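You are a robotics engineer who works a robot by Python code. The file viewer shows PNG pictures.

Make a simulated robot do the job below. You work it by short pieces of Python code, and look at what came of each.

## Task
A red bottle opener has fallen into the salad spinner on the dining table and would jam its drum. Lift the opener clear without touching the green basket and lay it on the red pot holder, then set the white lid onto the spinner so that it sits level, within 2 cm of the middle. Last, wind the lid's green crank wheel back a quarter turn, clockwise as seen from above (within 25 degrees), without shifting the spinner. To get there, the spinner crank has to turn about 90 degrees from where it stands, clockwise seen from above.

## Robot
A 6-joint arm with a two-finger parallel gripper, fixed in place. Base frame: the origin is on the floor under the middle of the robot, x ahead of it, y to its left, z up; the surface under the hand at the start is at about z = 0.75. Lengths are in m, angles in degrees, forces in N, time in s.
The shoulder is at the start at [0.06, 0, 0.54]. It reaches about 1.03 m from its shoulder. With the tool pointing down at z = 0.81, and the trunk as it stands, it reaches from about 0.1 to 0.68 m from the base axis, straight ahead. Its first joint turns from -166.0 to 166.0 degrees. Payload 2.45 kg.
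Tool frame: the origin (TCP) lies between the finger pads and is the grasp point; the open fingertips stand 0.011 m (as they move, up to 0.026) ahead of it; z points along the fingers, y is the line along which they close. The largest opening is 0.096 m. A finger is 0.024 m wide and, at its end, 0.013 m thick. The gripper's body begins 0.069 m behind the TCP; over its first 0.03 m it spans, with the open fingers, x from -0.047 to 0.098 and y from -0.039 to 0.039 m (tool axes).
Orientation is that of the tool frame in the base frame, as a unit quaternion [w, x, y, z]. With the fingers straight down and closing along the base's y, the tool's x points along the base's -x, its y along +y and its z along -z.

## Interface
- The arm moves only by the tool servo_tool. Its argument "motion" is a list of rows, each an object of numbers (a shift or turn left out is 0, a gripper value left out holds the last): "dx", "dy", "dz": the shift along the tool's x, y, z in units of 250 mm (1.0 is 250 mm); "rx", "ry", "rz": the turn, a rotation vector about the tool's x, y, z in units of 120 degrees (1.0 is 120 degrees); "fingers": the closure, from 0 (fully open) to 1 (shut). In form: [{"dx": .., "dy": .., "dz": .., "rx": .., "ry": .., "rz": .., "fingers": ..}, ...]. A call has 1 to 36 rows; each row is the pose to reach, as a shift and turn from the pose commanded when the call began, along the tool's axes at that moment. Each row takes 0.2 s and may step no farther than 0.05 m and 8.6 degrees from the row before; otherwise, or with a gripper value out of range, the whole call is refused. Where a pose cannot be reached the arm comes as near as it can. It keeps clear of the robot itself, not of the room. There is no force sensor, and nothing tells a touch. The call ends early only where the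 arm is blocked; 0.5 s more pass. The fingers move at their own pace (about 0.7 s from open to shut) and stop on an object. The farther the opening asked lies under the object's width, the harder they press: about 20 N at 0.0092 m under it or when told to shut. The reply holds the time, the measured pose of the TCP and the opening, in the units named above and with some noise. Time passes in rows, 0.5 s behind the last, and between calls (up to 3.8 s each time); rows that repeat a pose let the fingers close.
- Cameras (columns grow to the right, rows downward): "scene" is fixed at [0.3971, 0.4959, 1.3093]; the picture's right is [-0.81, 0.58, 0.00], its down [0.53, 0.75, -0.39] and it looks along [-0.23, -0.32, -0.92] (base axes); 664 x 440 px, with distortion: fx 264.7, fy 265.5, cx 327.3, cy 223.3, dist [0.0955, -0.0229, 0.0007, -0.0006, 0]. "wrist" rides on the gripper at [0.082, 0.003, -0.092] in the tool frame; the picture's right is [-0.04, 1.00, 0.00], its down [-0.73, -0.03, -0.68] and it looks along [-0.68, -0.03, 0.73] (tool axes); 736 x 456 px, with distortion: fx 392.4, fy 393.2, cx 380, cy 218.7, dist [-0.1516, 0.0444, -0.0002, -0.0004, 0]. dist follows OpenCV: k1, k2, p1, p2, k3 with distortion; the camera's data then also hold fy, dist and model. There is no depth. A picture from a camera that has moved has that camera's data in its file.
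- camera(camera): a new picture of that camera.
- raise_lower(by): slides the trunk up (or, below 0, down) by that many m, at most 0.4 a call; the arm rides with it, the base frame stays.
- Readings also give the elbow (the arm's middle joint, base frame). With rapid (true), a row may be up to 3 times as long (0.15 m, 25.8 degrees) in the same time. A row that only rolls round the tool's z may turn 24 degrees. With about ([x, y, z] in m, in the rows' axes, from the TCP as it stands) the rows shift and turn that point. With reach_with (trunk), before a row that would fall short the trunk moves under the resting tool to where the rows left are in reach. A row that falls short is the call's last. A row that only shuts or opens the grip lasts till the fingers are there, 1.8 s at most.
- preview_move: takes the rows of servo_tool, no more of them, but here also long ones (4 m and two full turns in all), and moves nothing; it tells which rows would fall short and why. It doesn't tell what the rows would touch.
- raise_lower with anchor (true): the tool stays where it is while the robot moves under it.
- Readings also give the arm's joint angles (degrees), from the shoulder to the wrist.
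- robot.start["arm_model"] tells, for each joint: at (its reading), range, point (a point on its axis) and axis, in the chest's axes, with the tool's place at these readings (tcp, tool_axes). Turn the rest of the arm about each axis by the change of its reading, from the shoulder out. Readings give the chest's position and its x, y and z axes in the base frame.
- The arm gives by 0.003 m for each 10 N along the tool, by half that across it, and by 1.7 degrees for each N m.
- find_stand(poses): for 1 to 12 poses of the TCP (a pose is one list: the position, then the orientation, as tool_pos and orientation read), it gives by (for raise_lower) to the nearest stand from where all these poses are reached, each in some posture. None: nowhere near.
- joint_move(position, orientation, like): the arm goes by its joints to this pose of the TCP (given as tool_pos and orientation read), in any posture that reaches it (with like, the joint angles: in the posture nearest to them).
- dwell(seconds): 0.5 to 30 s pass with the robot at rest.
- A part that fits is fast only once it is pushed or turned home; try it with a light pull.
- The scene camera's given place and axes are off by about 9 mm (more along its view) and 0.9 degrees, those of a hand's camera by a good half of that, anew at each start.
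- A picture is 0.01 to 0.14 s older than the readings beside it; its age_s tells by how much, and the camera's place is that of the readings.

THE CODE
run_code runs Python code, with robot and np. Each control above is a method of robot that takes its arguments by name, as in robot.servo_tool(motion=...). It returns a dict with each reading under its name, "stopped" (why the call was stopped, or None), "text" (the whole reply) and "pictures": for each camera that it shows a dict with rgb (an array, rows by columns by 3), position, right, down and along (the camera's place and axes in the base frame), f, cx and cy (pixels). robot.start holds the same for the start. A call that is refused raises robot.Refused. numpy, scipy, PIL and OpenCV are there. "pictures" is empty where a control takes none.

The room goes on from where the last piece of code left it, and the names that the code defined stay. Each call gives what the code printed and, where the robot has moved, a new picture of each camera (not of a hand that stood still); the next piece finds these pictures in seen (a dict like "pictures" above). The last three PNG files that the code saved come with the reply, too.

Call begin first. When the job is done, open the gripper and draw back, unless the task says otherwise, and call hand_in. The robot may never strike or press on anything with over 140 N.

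Request:
begin()

```text
The code runs in /workdir/runs/start0.
clock: 0.0
tool_pos: [0.6076, -0.1283, 0.8472]
orientation: [0.0, 0.0, 1.0, 0.0]
gripper_width: 0.096
joint angles: [13.2, 25.7, 0.0, 43.9, 0.0, 110.5, -13.2]
elbow: [0.274, -0.0488, 0.8974]
trunk travel left (down, up): [-0.075, 0.075]
chest position: [0.0004, 0.0012, 0.5399]
chest axes: [[1.0, 0.0, -0.0001], [0.0, 1.0, 0.0], [0.0001, 0.0, 1.0]]
at 0 s; pictures: scene, wrist
```

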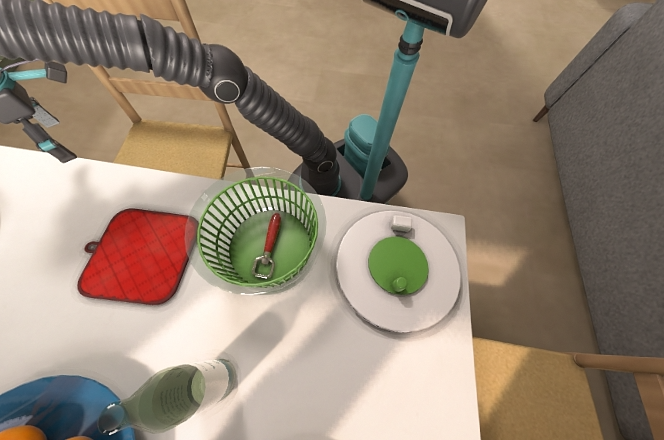

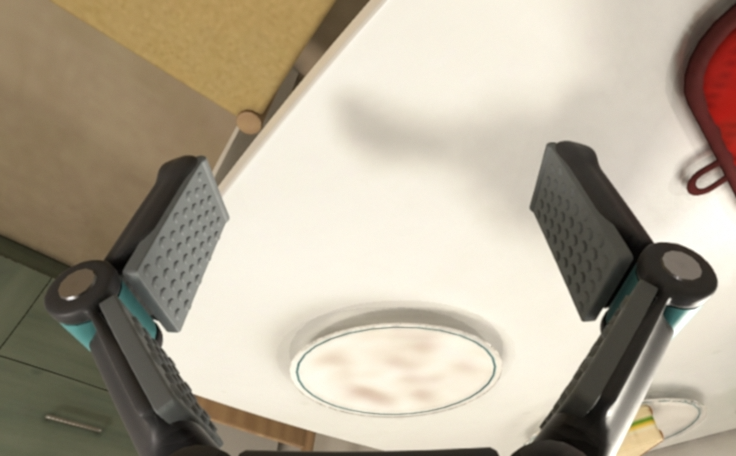

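```python
import pprint
s=robot.start
for k,v in s.items():
    if k!='pictures': print(k, v)
for c,p in s['pictures'].items():
    print(c,{k:(v if k!='rgb' else v.shape) for k,v in p.items()})
from PIL import Image
im=Image.fromarray(s['pictures']['scene']['rgb'])
im.crop((60,140,490,360)).resize((1720,880),Image.LANCZOS).save('a.png')
```

```text
stopped None
text clock: 0.0
tool_pos: [0.6076, -0.1283, 0.8472]
orientation: [0.0, 0.0, 1.0, 0.0]
gripper_width: 0.096
joint angles: [13.2, 25.7, 0.0, 43.9, 0.0, 110.5, -13.2]
elbow: [0.274, -0.0488, 0.8974]
trunk travel left (down, up): [-0.075, 0.075]
chest position: [0.0004, 0.0012, 0.5399]
chest axes: [[1.0, 0.0, -0.0001], [0.0, 1.0, 0.0], [0.0001, 0.0, 1.0]]
clock 0.0
tool_pos [0.6076, -0.1283, 0.8472]
orientation [0.0, 0.0, 1.0, 0.0]
gripper_width 0.096
joint angles [13.2, 25.7, 0.0, 43.9, 0.0, 110.5, -13.2]
elbow [0.274, -0.0488, 0.8974]
trunk travel left (down, up) [-0.075, 0.075]
chest position [0.0004, 0.0012, 0.5399]
chest axes [[1.0, 0.0, -0.0001], [0.0, 1.0, 0.0], [0.0001, 0.0, 1.0]]
arm_model {'at': [13.18, 25.69, 0.0, 43.86, 0.0, 110.45, -13.19], 'range': [[-164.0, 164.0], [-84.0, 118.0], [0.0, 0.0], [2.0, 147.0], [-164.0, 164.0], [-115.0, 115.0], [-172.0, 172.0]], 'point': [[0.06, 0.0, -0.1749], [0.06, 0.0, 0.0001], [0.1126, -0.0124, 0.1125], [0.2706, -0.0494, 0.3576], [0.3691, -0.0724, 0.4381], [0.6073, -0.1283, 0.5293], [0.6073, -0.1283, 0.4593]], 'axis': [[0.0001, 0.0, -1.0], [0.2281, 0.9736, 0.0], [0.0, 0.0, 0.0], [0.2281, 0.9736, 0.0], [0.9123, -0.2137, 0.3495], [0.2281, 0.9736, 0.0], [0.0001, 0.0, -1.0]], 'slides': [False, False, False, False, False, False, False], 'tcp': [0.6073, -0.1283, 0.3077], 'tool_axes': [[-1.0, 0.0, -0.0001], [0.0, 1.0, 0.0], [0.0001, 0.0, -1.0]]}
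scene {'position': array([0.3971, 0.4959, 1.3093]), 'right': array([-0.8144,  0.5804,  0.    ]), 'down': array([ 0.5347,  0.7504, -0.3886]), 'along': array([-0.2255, -0.3164, -0.9214]), 'f': 264.7, 'cx': 327.3, 'cy': 223.3, 'fy': 265.5, 'dist': array([ 0.0955, -0.0229,  0.0007, -0.0006,  0.    ]), 'model': 'radial', 'age_s': 0.115, 'rgb': (440, 664, 3)}
wrist {'position': array([ 0.5263, -0.1252,  0.9394]), 'right': array([ 0.0406,  0.9992, -0.001 ]), 'down': array([ 0.7345, -0.0291,  0.678 ]), 'along': array([ 0.6774, -0.0282, -0.735 ]), 'f': 392.4, 'cx': 380.0, 'cy': 218.7, 'fy': 393.2, 'dist': array([-0.1516,  0.0444, -0.0002, -0.0004,  0.    ]), 'model': 'radial', 'age_s': 0.109, 'rgb': (456, 736, 3)}
at 0 s; pictures: a.png
```

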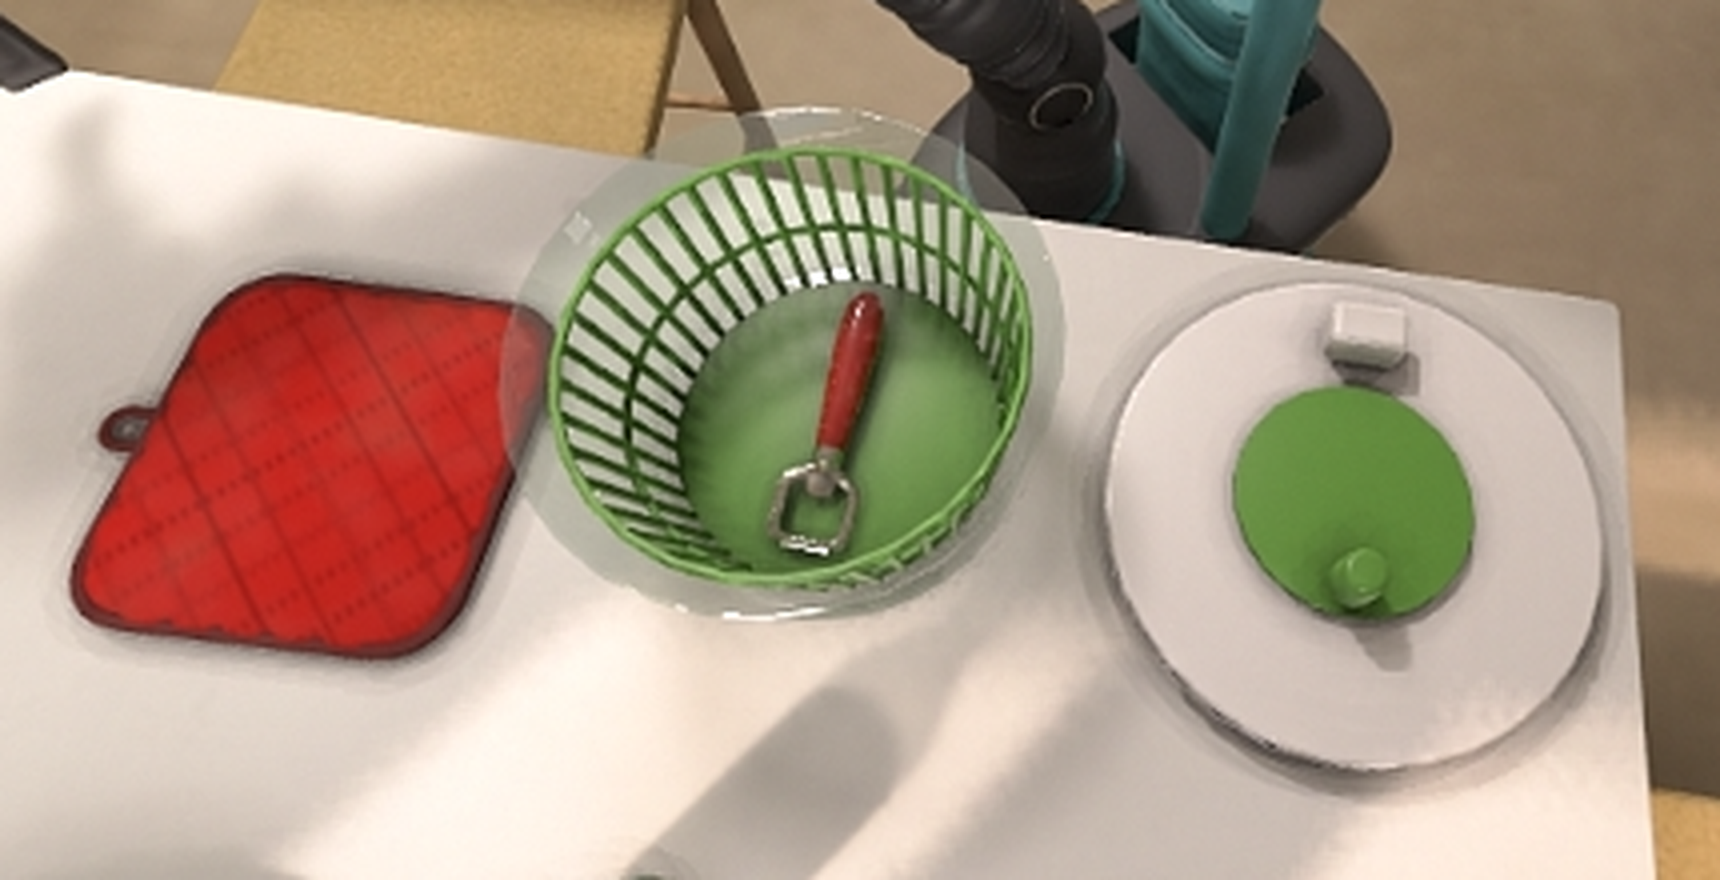

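```python
import cv2, numpy as np
from scipy.spatial.transform import Rotation as Rot
np.set_printoptions(precision=4,suppress=True)
def KD(p): return np.array([[p['f'],0,p['cx']],[0,p['fy'],p['cy']],[0,0,1.]]), np.array(p['dist'],float)
def Rc(p):
    M=np.array([p['right'],p['down'],p['along']],float).T
    U,_,Vt=np.linalg.svd(M); return U@Vt
def ray(p,u,v):
    K,D=KD(p)
    n=cv2.undistortPointsIter(np.array([[[u,v]]],float),K,D,None,None,(3,100,1e-9))[0,0]
    d=Rc(p)@np.array([n[0],n[1],1]); return np.array(p['position'],float), d/np.linalg.norm(d)
def onz(p,u,v,z):
    o,d=ray(p,u,v); return o+d*(z-o[2])/d[2]
def proj(p,X):
    K,D=KD(p); X=np.atleast_2d(np.array(X,float))
    Y=(X-p['position'])@Rc(p)
    return cv2.projectPoints(Y,np.zeros(3),np.zeros(3),K,D)[0][:,0]
def tri(obs):
    A=np.zeros((3,3));b=np.zeros(3)
    for p,u,v in obs:
        o,d=ray(p,u,v);M=np.eye(3)-np.outer(d,d);A+=M;b+=M@o
    X=np.linalg.solve(A,b)
    return X,[ (proj(p,X)[0]-[u,v]).round(1) for p,u,v in obs]
S0=s['pictures']['scene']; W0=s['pictures']['wrist']
def c0(x,y): return (60+(x+.5)/4-.5,140+(y+.5)/4-.5)
for n,(x,y),z in [('ph',(320,465),.755),('ph1',(250,275),.755),('ph2',(555,310),.755),('ph3',(430,660),.755),('ph4',(65,620),.755),('op_end',(868,295),.77),('op_neck',(828,455),.77),('op_tip',(805,552),.765),('floor',(850,430),.76),
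  ('rimL',(502,400),.88),('rimR',(1065,320),.88),('rimT',(820,108),.88),('rimB',(760,620),.88),
  ('lidL',(1108,500),.77),('lidR',(1603,545),.77),('lidT',(1320,283),.77),('lidB',(1370,770),.77),('wheel',(1353,500),.79),('knob',(1360,572),.82),('block',(1368,322),.8),('corner',(1618,303),.75),('edge',(70,70),.75)]:
    print(n,onz(S0,*c0(x,y),z))
print('bottle',onz(S0,222,378,.75),onz(S0,110,418,1.03))
```

```text
ph [0.6215 0.1387 0.755 ]
ph1 [0.6116 0.0116 0.755 ]
ph2 [0.4886 0.1251 0.755 ]
ph3 [0.6148 0.264  0.755 ]
ph4 [0.7419 0.1454 0.755 ]
op_end [0.3435 0.2253 0.77  ]
op_neck [0.4083 0.2924 0.77  ]
op_tip [0.4434 0.3279 0.765 ]
floor [0.392  0.2834 0.76  ]
rimL [0.5029 0.2344 0.88  ]
rimR [0.29   0.3413 0.88  ]
rimT [0.3216 0.1832 0.88  ]
rimB [0.4605 0.3762 0.88  ]
lidL [0.3031 0.3973 0.77  ]
lidR [0.1146 0.5572 0.77  ]
lidT [0.1328 0.3663 0.77  ]
lidB [0.2787 0.5686 0.77  ]
wheel [0.2075 0.4709 0.79  ]
knob [0.238  0.4989 0.82  ]
block [0.1421 0.4051 0.8   ]
corner [-0.0043  0.4683  0.75  ]
edge [ 0.6473 -0.1826  0.75  ]
bottle [0.5862 0.4379 0.75  ] [0.5758 0.4375 1.03  ]
at 0 s; pictures: none, as the robot has not moved
```

```python
from scipy.optimize import least_squares
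AM=s['arm_model']; IDX=[0,1,3,4,5,6]
def q2R(q): return Rot.from_quat([q[1],q[2],q[3],q[0]]).as_matrix()
def R2q(R):
    q=Rot.from_matrix(R).as_quat(); return [float(q[3]),float(q[0]),float(q[1]),float(q[2])]
def fk(j,cz,pts=False):
    R=np.eye(3);t=np.zeros(3);P=[]
    for i in IDX:
        a=np.array(AM['axis'][i]);a=a/np.linalg.norm(a);p=np.array(AM['point'][i])
        P.append(R@p+t+[0,0,cz])
        Ri=Rot.from_rotvec(a*np.radians(j[i]-AM['at'][i])).as_matrix()
        t=t+R@(p-Ri@p);R=R@Ri
    X=R@np.array(AM['tcp'])+t+[0,0,cz]; T=R@np.array(AM['tool_axes']).T
    return (X,T,P) if pts else (X,T)
def ik(X,T,cz,j0,lim=False):
    def full(x):
        j=np.zeros(7);j[IDX]=x;return j
    def f(x):
        X1,T1=fk(full(x),cz);return np.r_[(X1-X)*100,Rot.from_matrix(T1@T.T).as_rotvec()*30]
    r=least_squares(f,np.array(j0,float)[IDX])
    return full(r.x).round(1),round(float(np.linalg.norm(r.fun)),3)
def Rz(a): return Rot.from_euler('z',a,degrees=True).as_matrix()
def Ry(a): return Rot.from_euler('y',a,degrees=True).as_matrix()
def Rx(a): return Rot.from_euler('x',a,degrees=True).as_matrix()
DOWN=np.diag([-1.,1,-1])
def ori(yaw,pitch=0,roll=0):
    # yaw: heading the camera looks toward; pitch>0: fingers lean toward heading (camera looks more level)
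    return Rz(yaw)@Ry(-pitch)@Rx(roll)@DOWN
ST={}
def upd(r):
    ST['X']=np.array(r['tool_pos']);ST['R']=q2R(r['orientation']);ST['j']=r['joint angles'];ST['w']=r['gripper_width'];ST['cz']=r['chest position'][2];ST['r']=r
    print('pos',ST['X'],'z',ST['R'][:,2].round(3),'y',ST['R'][:,1].round(3),'w',ST['w'],'j',ST['j'],'cz',ST['cz'],'t',r['clock'],'stopped',r['stopped'])
    return r
r=upd(robot.raise_lower(by=0.075))
print(r['text'])
for X in [(0.39,0.28,0.95),(0.39,0.28,0.98),(0.39,0.28,0.78),(0.21,0.47,0.95),(0.24,0.5,.95),(0.62,0.14,.9)]:
    print(X,ik(np.array(X),ori(40),0.615,ST['j']))
```

```text
pos [ 0.6077 -0.128   0.9221] z [ 0.  0. -1.] y [0. 1. 0.] w 0.096 j [13.2, 25.7, 0.0, 43.9, 0.0, 110.5, -13.2] cz 0.6144 t 1.5 stopped None
clock: 1.5
tool_pos: [0.6077, -0.128, 0.9221]
orientation: [0.0, 0.0, 1.0, 0.0]
gripper_width: 0.096
joint angles: [13.2, 25.7, 0.0, 43.9, 0.0, 110.5, -13.2]
elbow: [0.2694, -0.0493, 0.9744]
trunk travel left (down, up): [-0.15, 0.0]
chest position: [0.0011, -0.0003, 0.6144]
chest axes: [[1.0, 0.0, -0.0001], [0.0, 1.0, 0.0], [0.0001, 0.0, 1.0]]
(0.39, 0.28, 0.95) (array([-40.3,   4.9,   0. ,  68.9,   0. , 106.2,   0.3]), 0.0)
(0.39, 0.28, 0.98) (array([-40.3,   7. ,   0. ,  61.4,   0. , 111.6,   0.3]), 0.0)
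(0.39, 0.28, 0.78) (array([-40.3,   1.1,   0. ,  99.1,   0. ,  79.8,   0.3]), 0.0)
(0.21, 0.47, 0.95) (array([-72.3,  14.7,   0. ,  56.1,   0. , 109.2,  32.3]), 0.0)
(0.24, 0.5, 0.95) (array([-70.2,  22. ,   0. ,  45.1,   0. , 112.8,  30.2]), 0.0)
(0.62, 0.14, 0.9) (array([-14. ,  26.7,   0. ,  45.9,   0. , 107.4, -26. ]), 0.0)
at 1 s; pictures: scene, wrist
```

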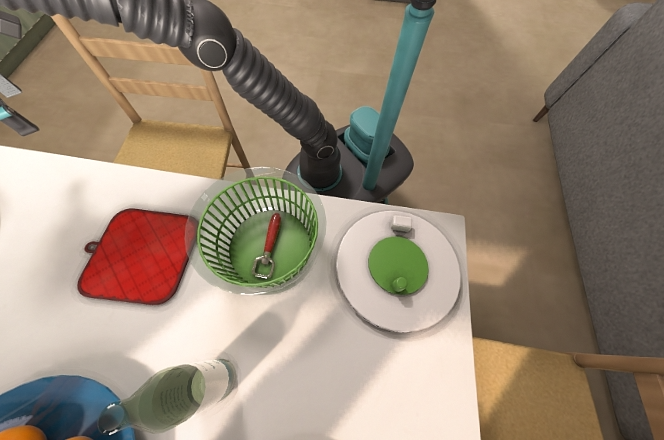

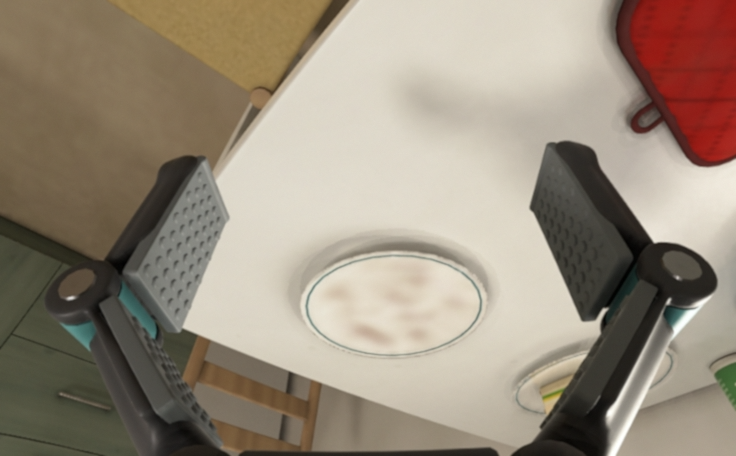

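```python
CMD={'X':ST['X'].copy(),'R':ST['R'].copy()}
def sync(): CMD['X']=ST['X'].copy();CMD['R']=ST['R'].copy()
def mkrows(poses,fingers=None):
    X0,R0=CMD['X'],CMD['R'];rows=[]
    for X,R in poses:
        d=R0.T@(X-X0)/0.25; w=np.degrees(Rot.from_matrix(R0.T@R).as_rotvec())/120
        row=dict(dx=float(d[0]),dy=float(d[1]),dz=float(d[2]),rx=float(w[0]),ry=float(w[1]),rz=float(w[2]))
        if fingers is not None: row['fingers']=float(fingers)
        rows.append(row)
    return rows
def interp(X0,R0,X,R,step=0.03,astep=6):
    w=Rot.from_matrix(R0.T@R).as_rotvec()
    n=max(1,int(np.ceil(max(np.linalg.norm(X-X0)/step,np.degrees(np.linalg.norm(w))/astep))))
    ts=list(np.arange(1,n+1)/n)
    if n>=3: ts=[0.4/n]+ts[:-1]+[1-0.4/n,1]
    return [(X0+(X-X0)*t,R0@Rot.from_rotvec(w*t).as_matrix()) for t in ts]
def check(poses,verbose=False):
    j=ST['j'];bad=False
    for X,R in poses:
        j,e=ik(X,R,ST['cz'],j)
        ok=e<0.05 and all(AM['range'][i][0]<=j[i]<=AM['range'][i][1] for i in IDX)
        if not ok: bad=True;print('BAD',X,j,e)
        elif verbose: print(X,j)
    return not bad
def run(poses,fingers=None,chk=True):
    if chk and not check(poses): print('not moved');return None
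    for i in range(0,len(poses),36):
        ch=poses[i:i+36]
        r=robot.servo_tool(motion=mkrows(ch,fingers)); upd(r)
        CMD['X'],CMD['R']=ch[-1][0].copy(),ch[-1][1].copy()
        e=np.linalg.norm(ST['X']-CMD['X']); ea=np.degrees(Rot.from_matrix(ST['R'].T@CMD['R']).magnitude())
        if r['stopped'] or e>0.004 or ea>1.5:
            print('deviation',ST['X']-CMD['X'],ea); print(r['text'])
            if r['stopped']: sync(); break
    return r
def goto(X=None,R=None,step=0.03,astep=6,fingers=None,chk=True):
    X=CMD['X'] if X is None else np.array(X,float); R=CMD['R'] if R is None else R
    return run(interp(CMD['X'],CMD['R'],X,R,step,astep),fingers,chk)
def grip(f,n=1):
    return upd(robot.servo_tool(motion=[{'fingers':float(f)}]*n))
def cam(c='wrist'): return robot.camera(camera=c)['pictures'][c]
def crop(p,box,k,name,grid=None):
    im=Image.fromarray(p['rgb'] if isinstance(p,dict) else p).crop(box); im=im.resize((im.width*k,im.height*k),Image.BICUBIC); im.save(name)
goto([0.45,-0.02,0.98],ori(40))
goto([0.36,0.08,1.0],ori(70))
V1=cam()
```

```text
pos [ 0.45   -0.0207  0.9801] z [-0.002 -0.001 -1.   ] y [-0.645  0.765  0.001] w 0.096 j [2.9, 0.7, 0.0, 68.9, -0.1, 110.5, -43.0] cz 0.6144 t 3.6 stopped None
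pos [0.3591 0.0793 1.0004] z [-0.003 -0.002 -1.   ] y [-0.939  0.344  0.002] w 0.096 j [-15.1, -9.1, 0.0, 75.7, -0.1, 113.6, -54.9] cz 0.6144 t 5.4 stopped None
at 5 s; pictures: scene, wrist
```

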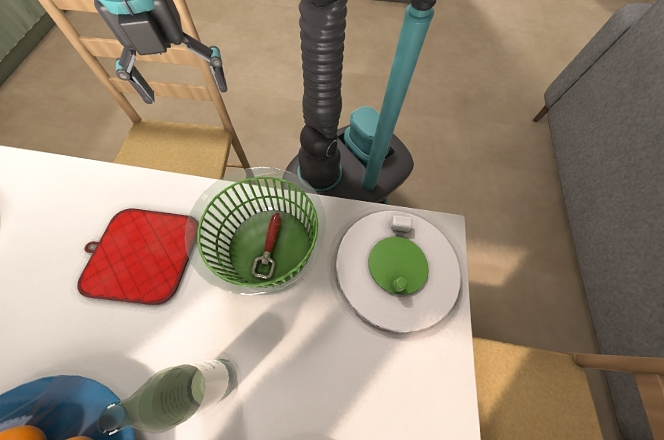

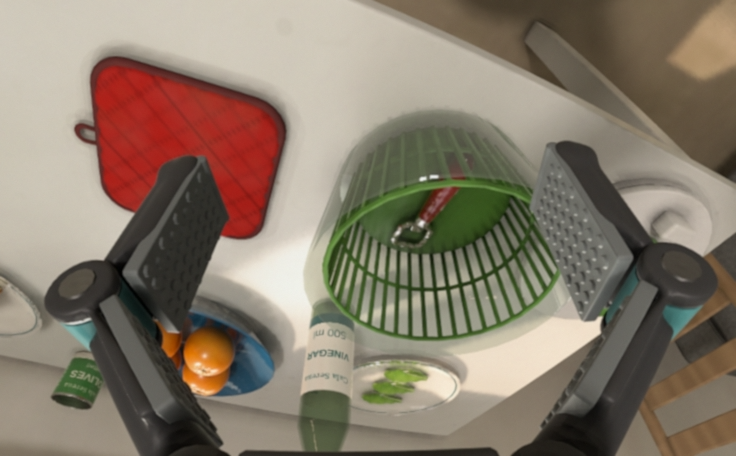

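```python
crop(V1,(280,90,600,360),5,'a.png')
S1=seen['scene']
crop(S1,(170,150,340,305),8,'b.png')
```

```text
at 5 s; pictures: a.png, b.png
```

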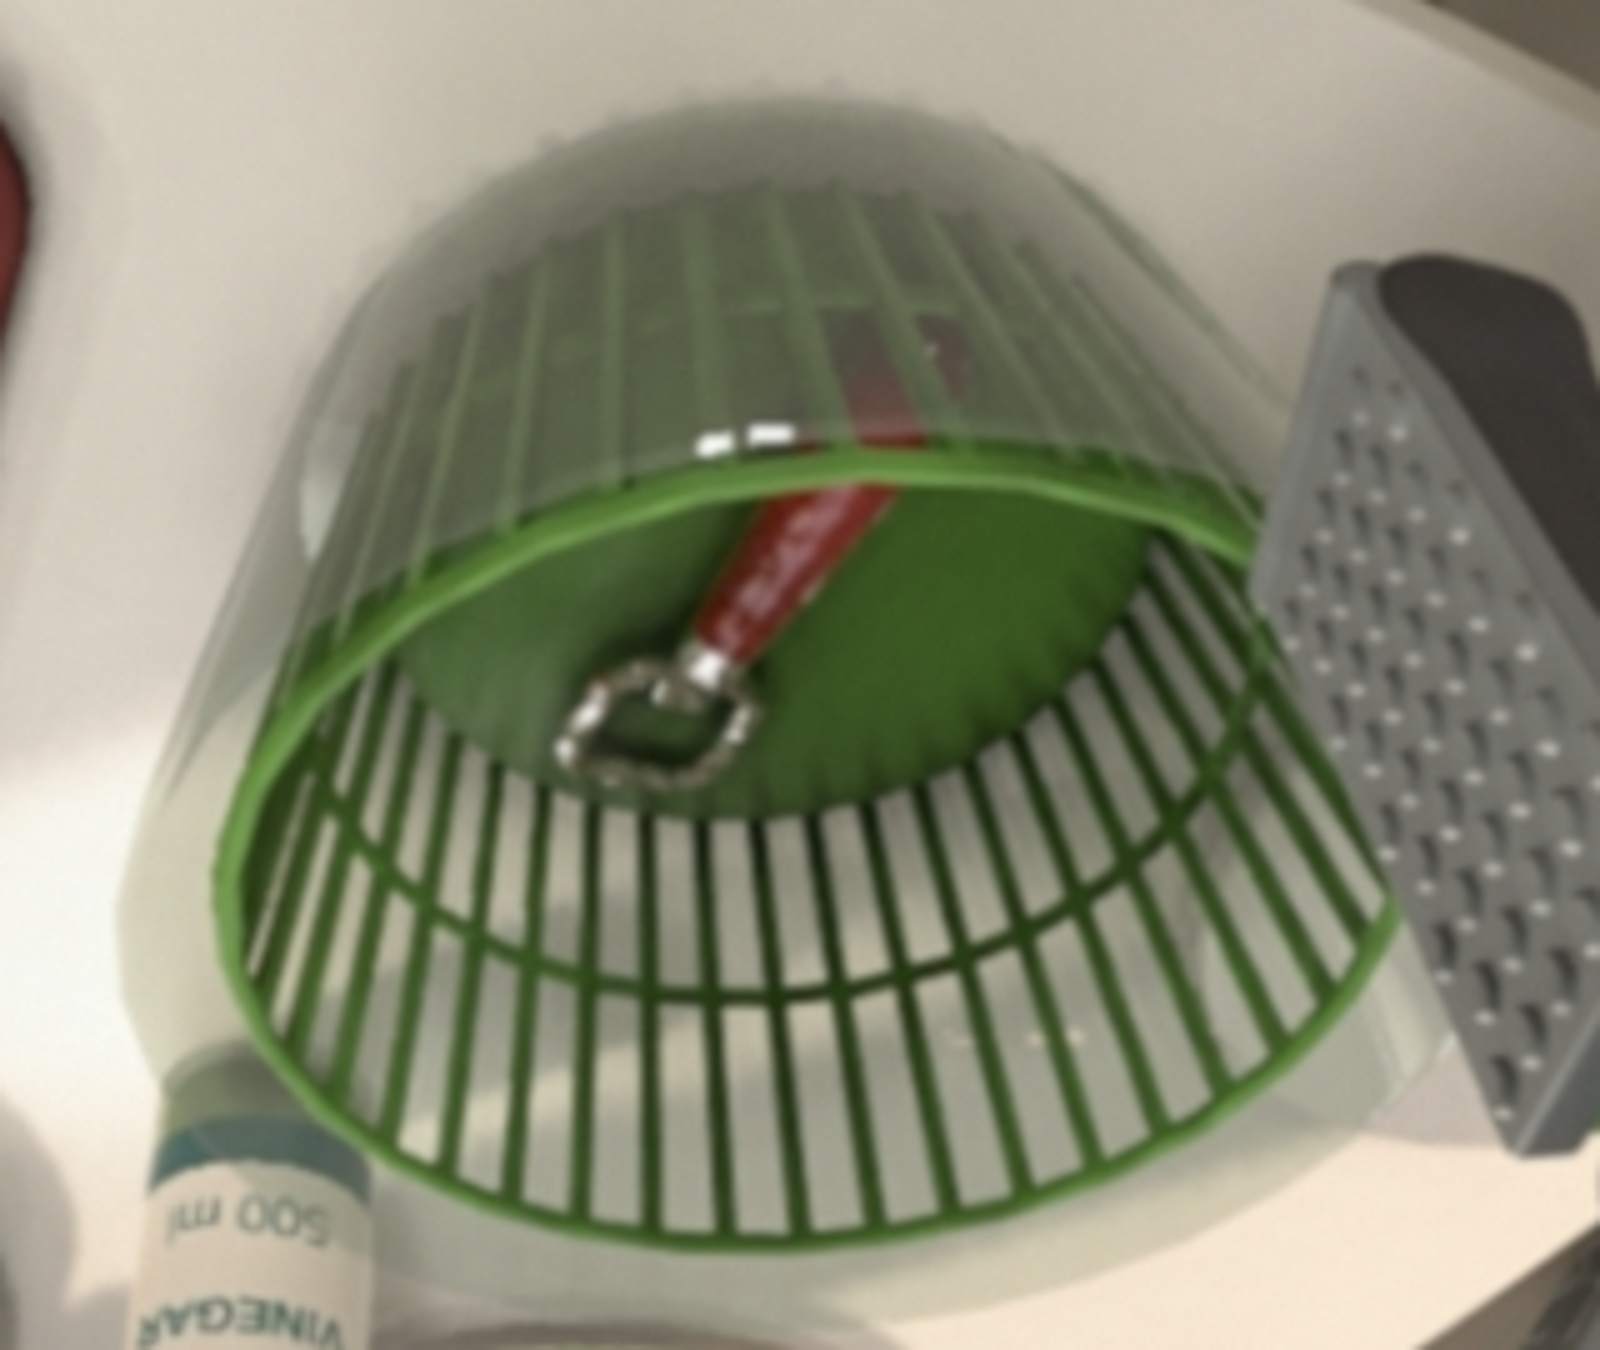

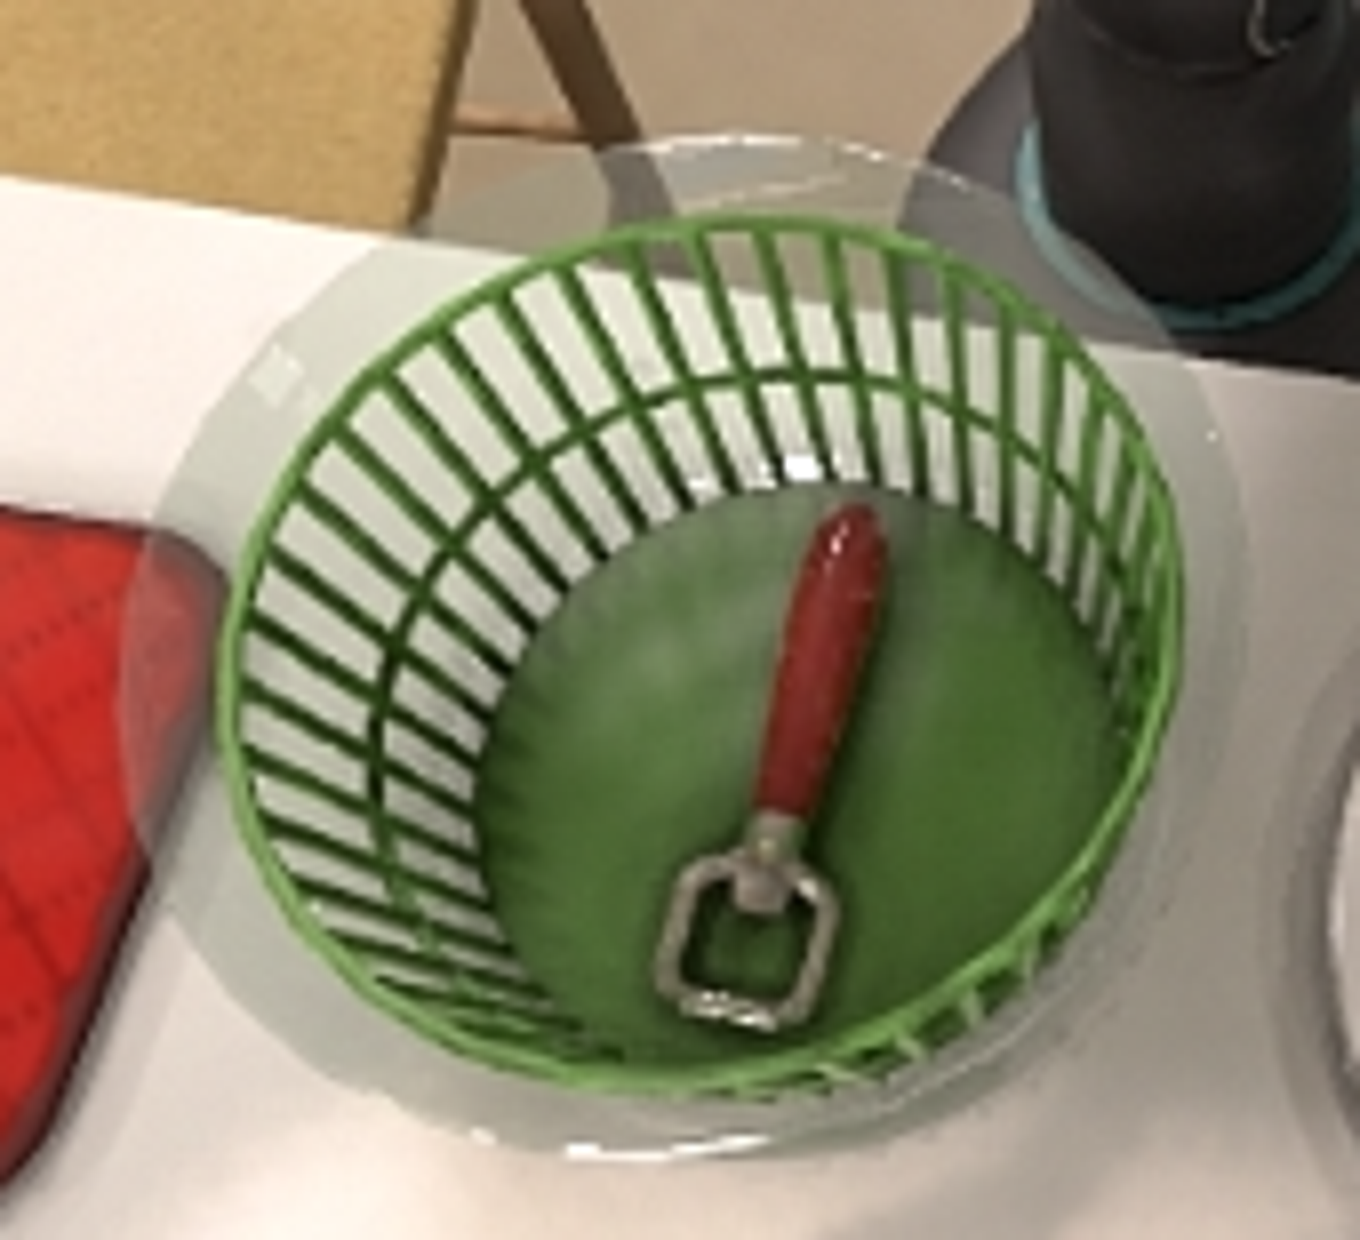

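```python
def cc(p,box,k,pts): return [(p,box[0]+(x+.5)/k-.5,box[1]+(y+.5)/k-.5) for x,y in pts]
def fitcirc(obs,x0):
    rays=[ray(*o) for o in obs]
    def f(x):
        return [np.linalg.norm((o+d*(x[2]-o[2])/d[2])[:2]-x[:2])-x[3] for o,d in rays]
    r=least_squares(f,x0); return r.x,(np.std(r.fun)*1000).round(2)
bv=(280,90);bs=(170,150)
rimV=cc(V1,bv,5,[(228,880),(300,705),(480,565),(700,485),(880,463),(1030,480),(1240,550),(1390,925),(1230,1095),(1030,1197),(800,1243),(580,1232),(390,1160),(270,1040)])
rimS=cc(S1,bs,8,[(228,690),(270,520),(380,370),(560,258),(760,222),(950,262),(1110,390),(1175,600),(1130,780),(1010,945),(820,1058),(660,1085),(470,1045),(300,905)])
print('rim',fitcirc(rimV+rimS,[.39,.28,.87,.11]))
flV=cc(V1,bv,5,[(400,670),(500,765),(620,810),(730,820),(860,803),(1000,742),(1100,652),(1150,550)])
flS=cc(S1,bs,8,[(478,790),(510,670),(600,562),(720,497),(850,484),(980,520),(1080,615),(510,940)])
print('floor',fitcirc(flV+flS,[.39,.28,.77,.09]))
boV=cc(V1,bv,5,[(118,910),(135,1020),(700,1335),(1000,1305),(1250,1210),(1400,1095),(770,432),(715,443)])
boS=cc(S1,bs,8,[(122,690),(160,500),(280,325),(450,200),(750,135),(950,178),(1150,325),(1250,560),(640,1160),(350,1085),(190,920)])
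print('bowl',fitcirc(boV+boS,[.39,.28,.88,.13]))
print('neck',tri(cc(V1,bv,5,[(718,652)])+cc(S1,bs,8,[(780,812)])))
print('tip',tri(cc(V1,bv,5,[(622,778)])+cc(S1,bs,8,[(732,1012)])))
print('end',tri(cc(V1,bv,5,[(950,325)])+cc(S1,bs,8,[(858,508)])))
print('loop',tri([(V1,85,132),(S1,*c0(125,428))]))
```

```text
rim (array([0.3872, 0.2797, 0.8712, 0.1037]), np.float64(3.96))
floor (array([0.3881, 0.281 , 0.7631, 0.0866]), np.float64(4.65))
bowl (array([0.3891, 0.2813, 0.8847, 0.1197]), np.float64(4.07))
neck (array([0.4005, 0.2923, 0.7777]), [array([-4. ,  0.9]), array([ 2.1, -0.9])])
tip (array([0.4362, 0.3284, 0.7712]), [array([-4.,  1.]), array([ 2.4, -1. ])])
end (array([0.3357, 0.2286, 0.7766]), [array([-7.9,  1.7]), array([ 3.1, -1.7])])
loop (array([0.6918, 0.0612, 0.7503]), [array([-1.8,  0.5]), array([1.2, 0.1])])
at 5 s; pictures: none, as the robot has not moved
```

```python
VS={'V1':V1}
def snap(n):
    robot.dwell(seconds=0.5)
    r=robot.camera(camera='wrist');p=r['pictures']['wrist']
    p['X']=np.array(r['tool_pos']) if 'tool_pos' in r else ST['X'].copy(); p['R']=q2R(r['orientation']) if 'orientation' in r else ST['R'].copy()
    VS[n]=p; return p
V1['X']=ST['X'].copy();V1['R']=ST['R'].copy()
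goto([0.45,0.2,0.97],ori(125)); snap('E')
goto([0.33,0.22,0.985],ori(45)); snap('A')
goto([0.30,0.32,0.985],ori(-20)); snap('B')
for n in 'EAB': Image.fromarray(VS[n]['rgb']).resize((1472,912),Image.BICUBIC).save(n+'.png')
print(robot.camera(camera='wrist').keys())
```

```text
pos [0.4489 0.1993 0.9691] z [ 0.002 -0.005 -1.   ] y [-0.821 -0.571  0.002] w 0.096 j [-27.3, 7.0, 0.0, 63.1, -0.3, 110.0, -97.6] cz 0.6144 t 8.2 stopped None
pos [0.3302 0.2202 0.985 ] z [-0.004 -0.002 -1.   ] y [-0.706  0.708  0.002] w 0.096 j [-39.2, -4.9, 0.0, 74.0, 0.1, 111.0, -5.8] cz 0.6144 t 12.2 stopped None
pos [0.2999 0.3194 0.9847] z [ 0.006  0.001 -1.   ] y [0.343 0.939 0.003] w 0.096 j [-53.1, 2.2, 0.0, 66.4, -0.1, 111.2, 73.1] cz 0.6144 t 15.7 stopped None
dict_keys(['stopped', 'text', 'taken', 'pictures'])
at 16 s; pictures: scene, wrist, E.png, A.png, B.png
```

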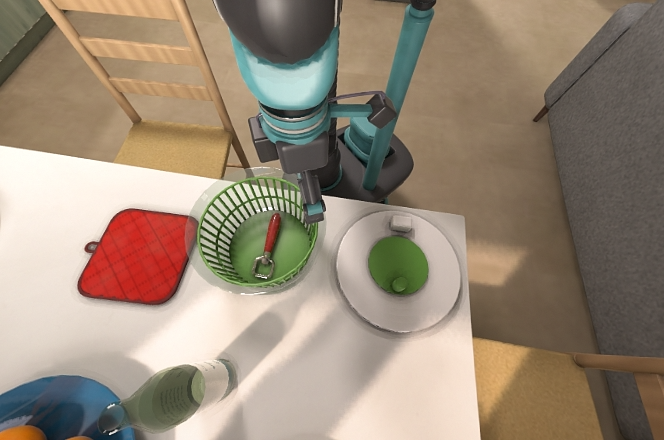

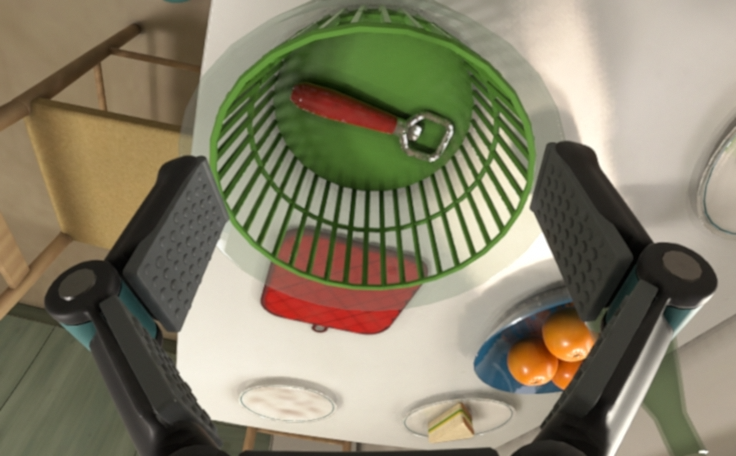

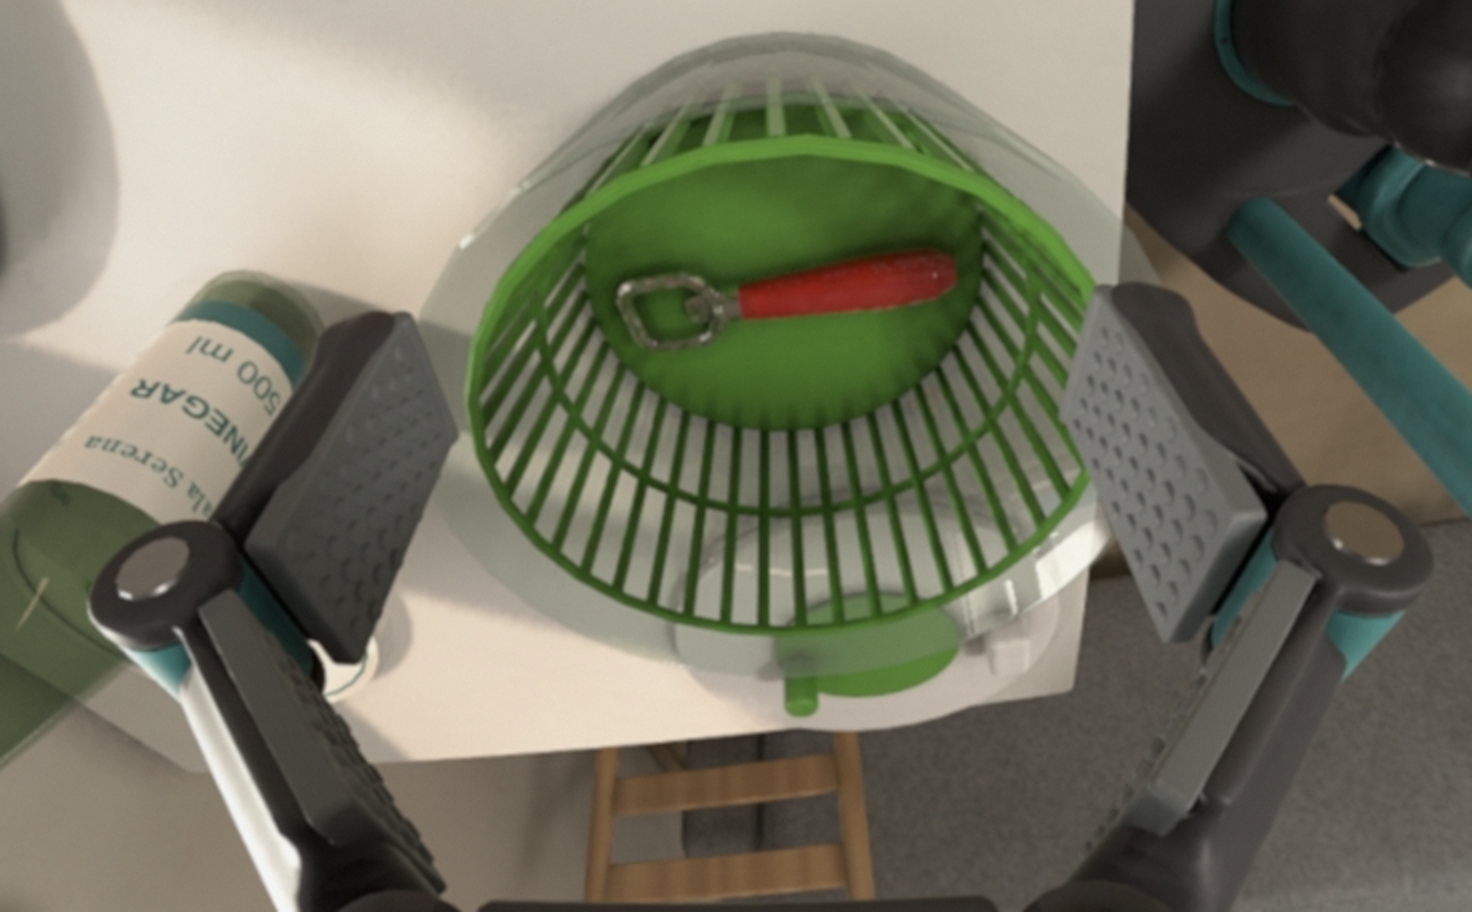

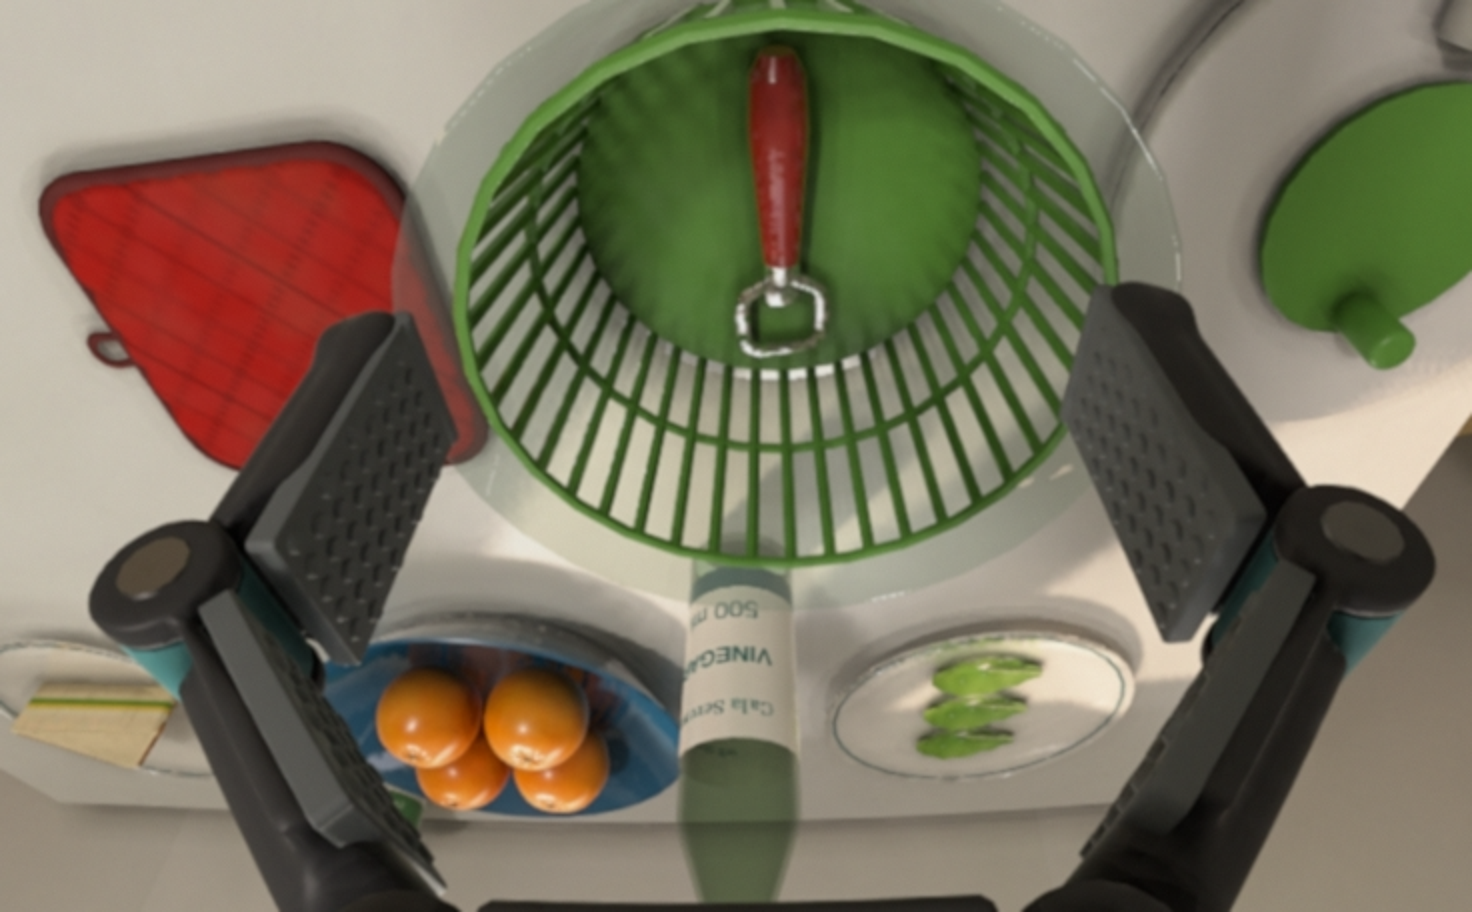

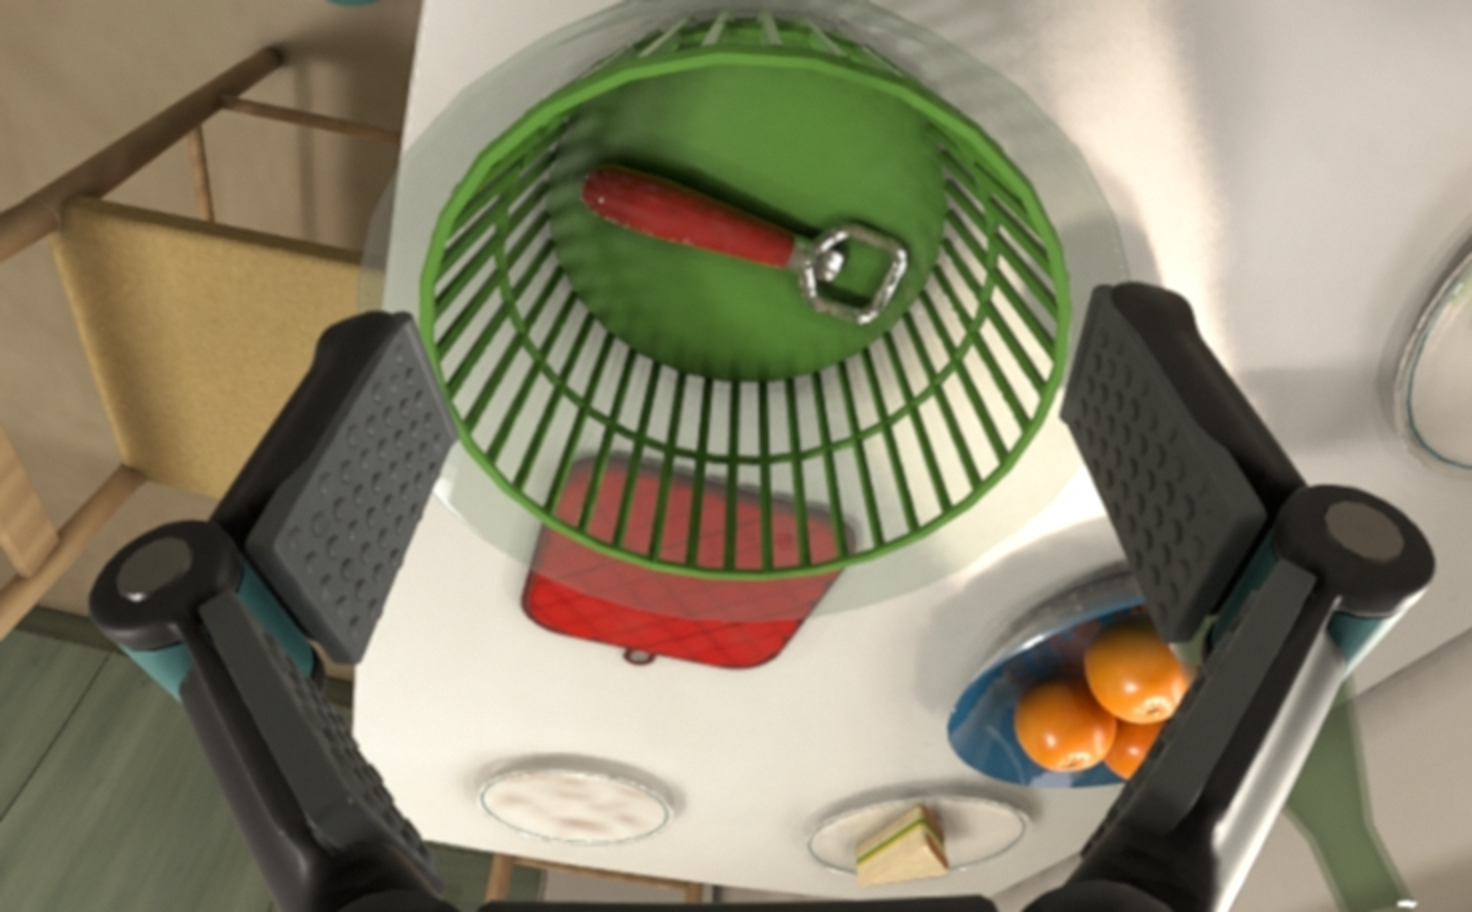

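```python
goto([0.16,0.36,0.95],ori(60)); snap('L1')
goto([0.11,0.47,0.93],ori(0)); snap('L2')
goto([0.24,0.52,0.95],ori(-70)); snap('L3')
for n in ['L1','L2','L3']: Image.fromarray(VS[n]['rgb']).resize((1472,912),Image.BICUBIC).save(n+'.png')
```

```text
pos [0.1672 0.3587 0.951 ] z [ 0.004 -0.003 -1.   ] y [-0.829  0.56  -0.004] w 0.096 j [-73.5, -3.5, 0.0, 78.1, -0.2, 105.5, 17.4] cz 0.6144 t 19.7 stopped None
deviation [ 0.0072 -0.0013  0.001 ] 4.058636116016454
clock: 19.7
tool_pos: [0.1672, 0.3587, 0.951]
orientation: [0.001, -0.469, 0.883, -0.002]
gripper_width: 0.096
joint angles: [-73.5, -3.5, 0.0, 78.1, -0.2, 105.5, 17.4]
elbow: [0.0635, 0.0115, 1.0352]
out of reach, approached as far as the arm can: row 15 (row 15: the arm would meet the robot's body; short by 0.003 m and 2.0 degrees)
joints allow a turn about the tool's z of: [150.0, -190.0]
trunk travel left (down, up): [-0.15, 0.0]
chest position: [0.0011, -0.0002, 0.6144]
chest axes: [[1.0, 0.0, 0.0], [0.0, 1.0, -0.0002], [0.0, 0.0002, 1.0]]
pos [0.1243 0.471  0.9313] z [ 0.002 -0.004 -1.   ] y [ 0.066  0.998 -0.004] w 0.096 j [-82.3, 10.5, 0.0, 64.7, -0.1, 105.0, 86.0] cz 0.6144 t 23.0 stopped None
deviation [0.0143 0.001  0.0013] 3.792601270811536
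clock: 23.0
tool_pos: [0.1243, 0.471, 0.9313]
orientation: [0.001, 0.033, 0.999, -0.002]
gripper_width: 0.096
joint angles: [-82.3, 10.5, 0.0, 64.7, -0.1, 105.0, 86.0]
elbow: [0.0733, 0.1131, 1.0173]
joints allow a turn about the tool's z of: [80.0, -250.0]
trunk travel left (down, up): [-0.15, 0.0]
chest position: [0.0011, -0.0001, 0.6144]
chest axes: [[1.0, 0.0, 0.0], [0.0, 1.0, -0.0003], [0.0, 0.0003, 1.0]]
BAD [0.2357 0.5183 0.9493] [-71.3  25.7   0.   39.2   0.  115.1 138.9] 0.0
BAD [0.24 0.52 0.95] [-70.9  26.6   0.   37.7   0.  115.8 140.9] 0.0
not moved
at 24 s; pictures: scene, wrist, L1.png, L2.png, L3.png
```

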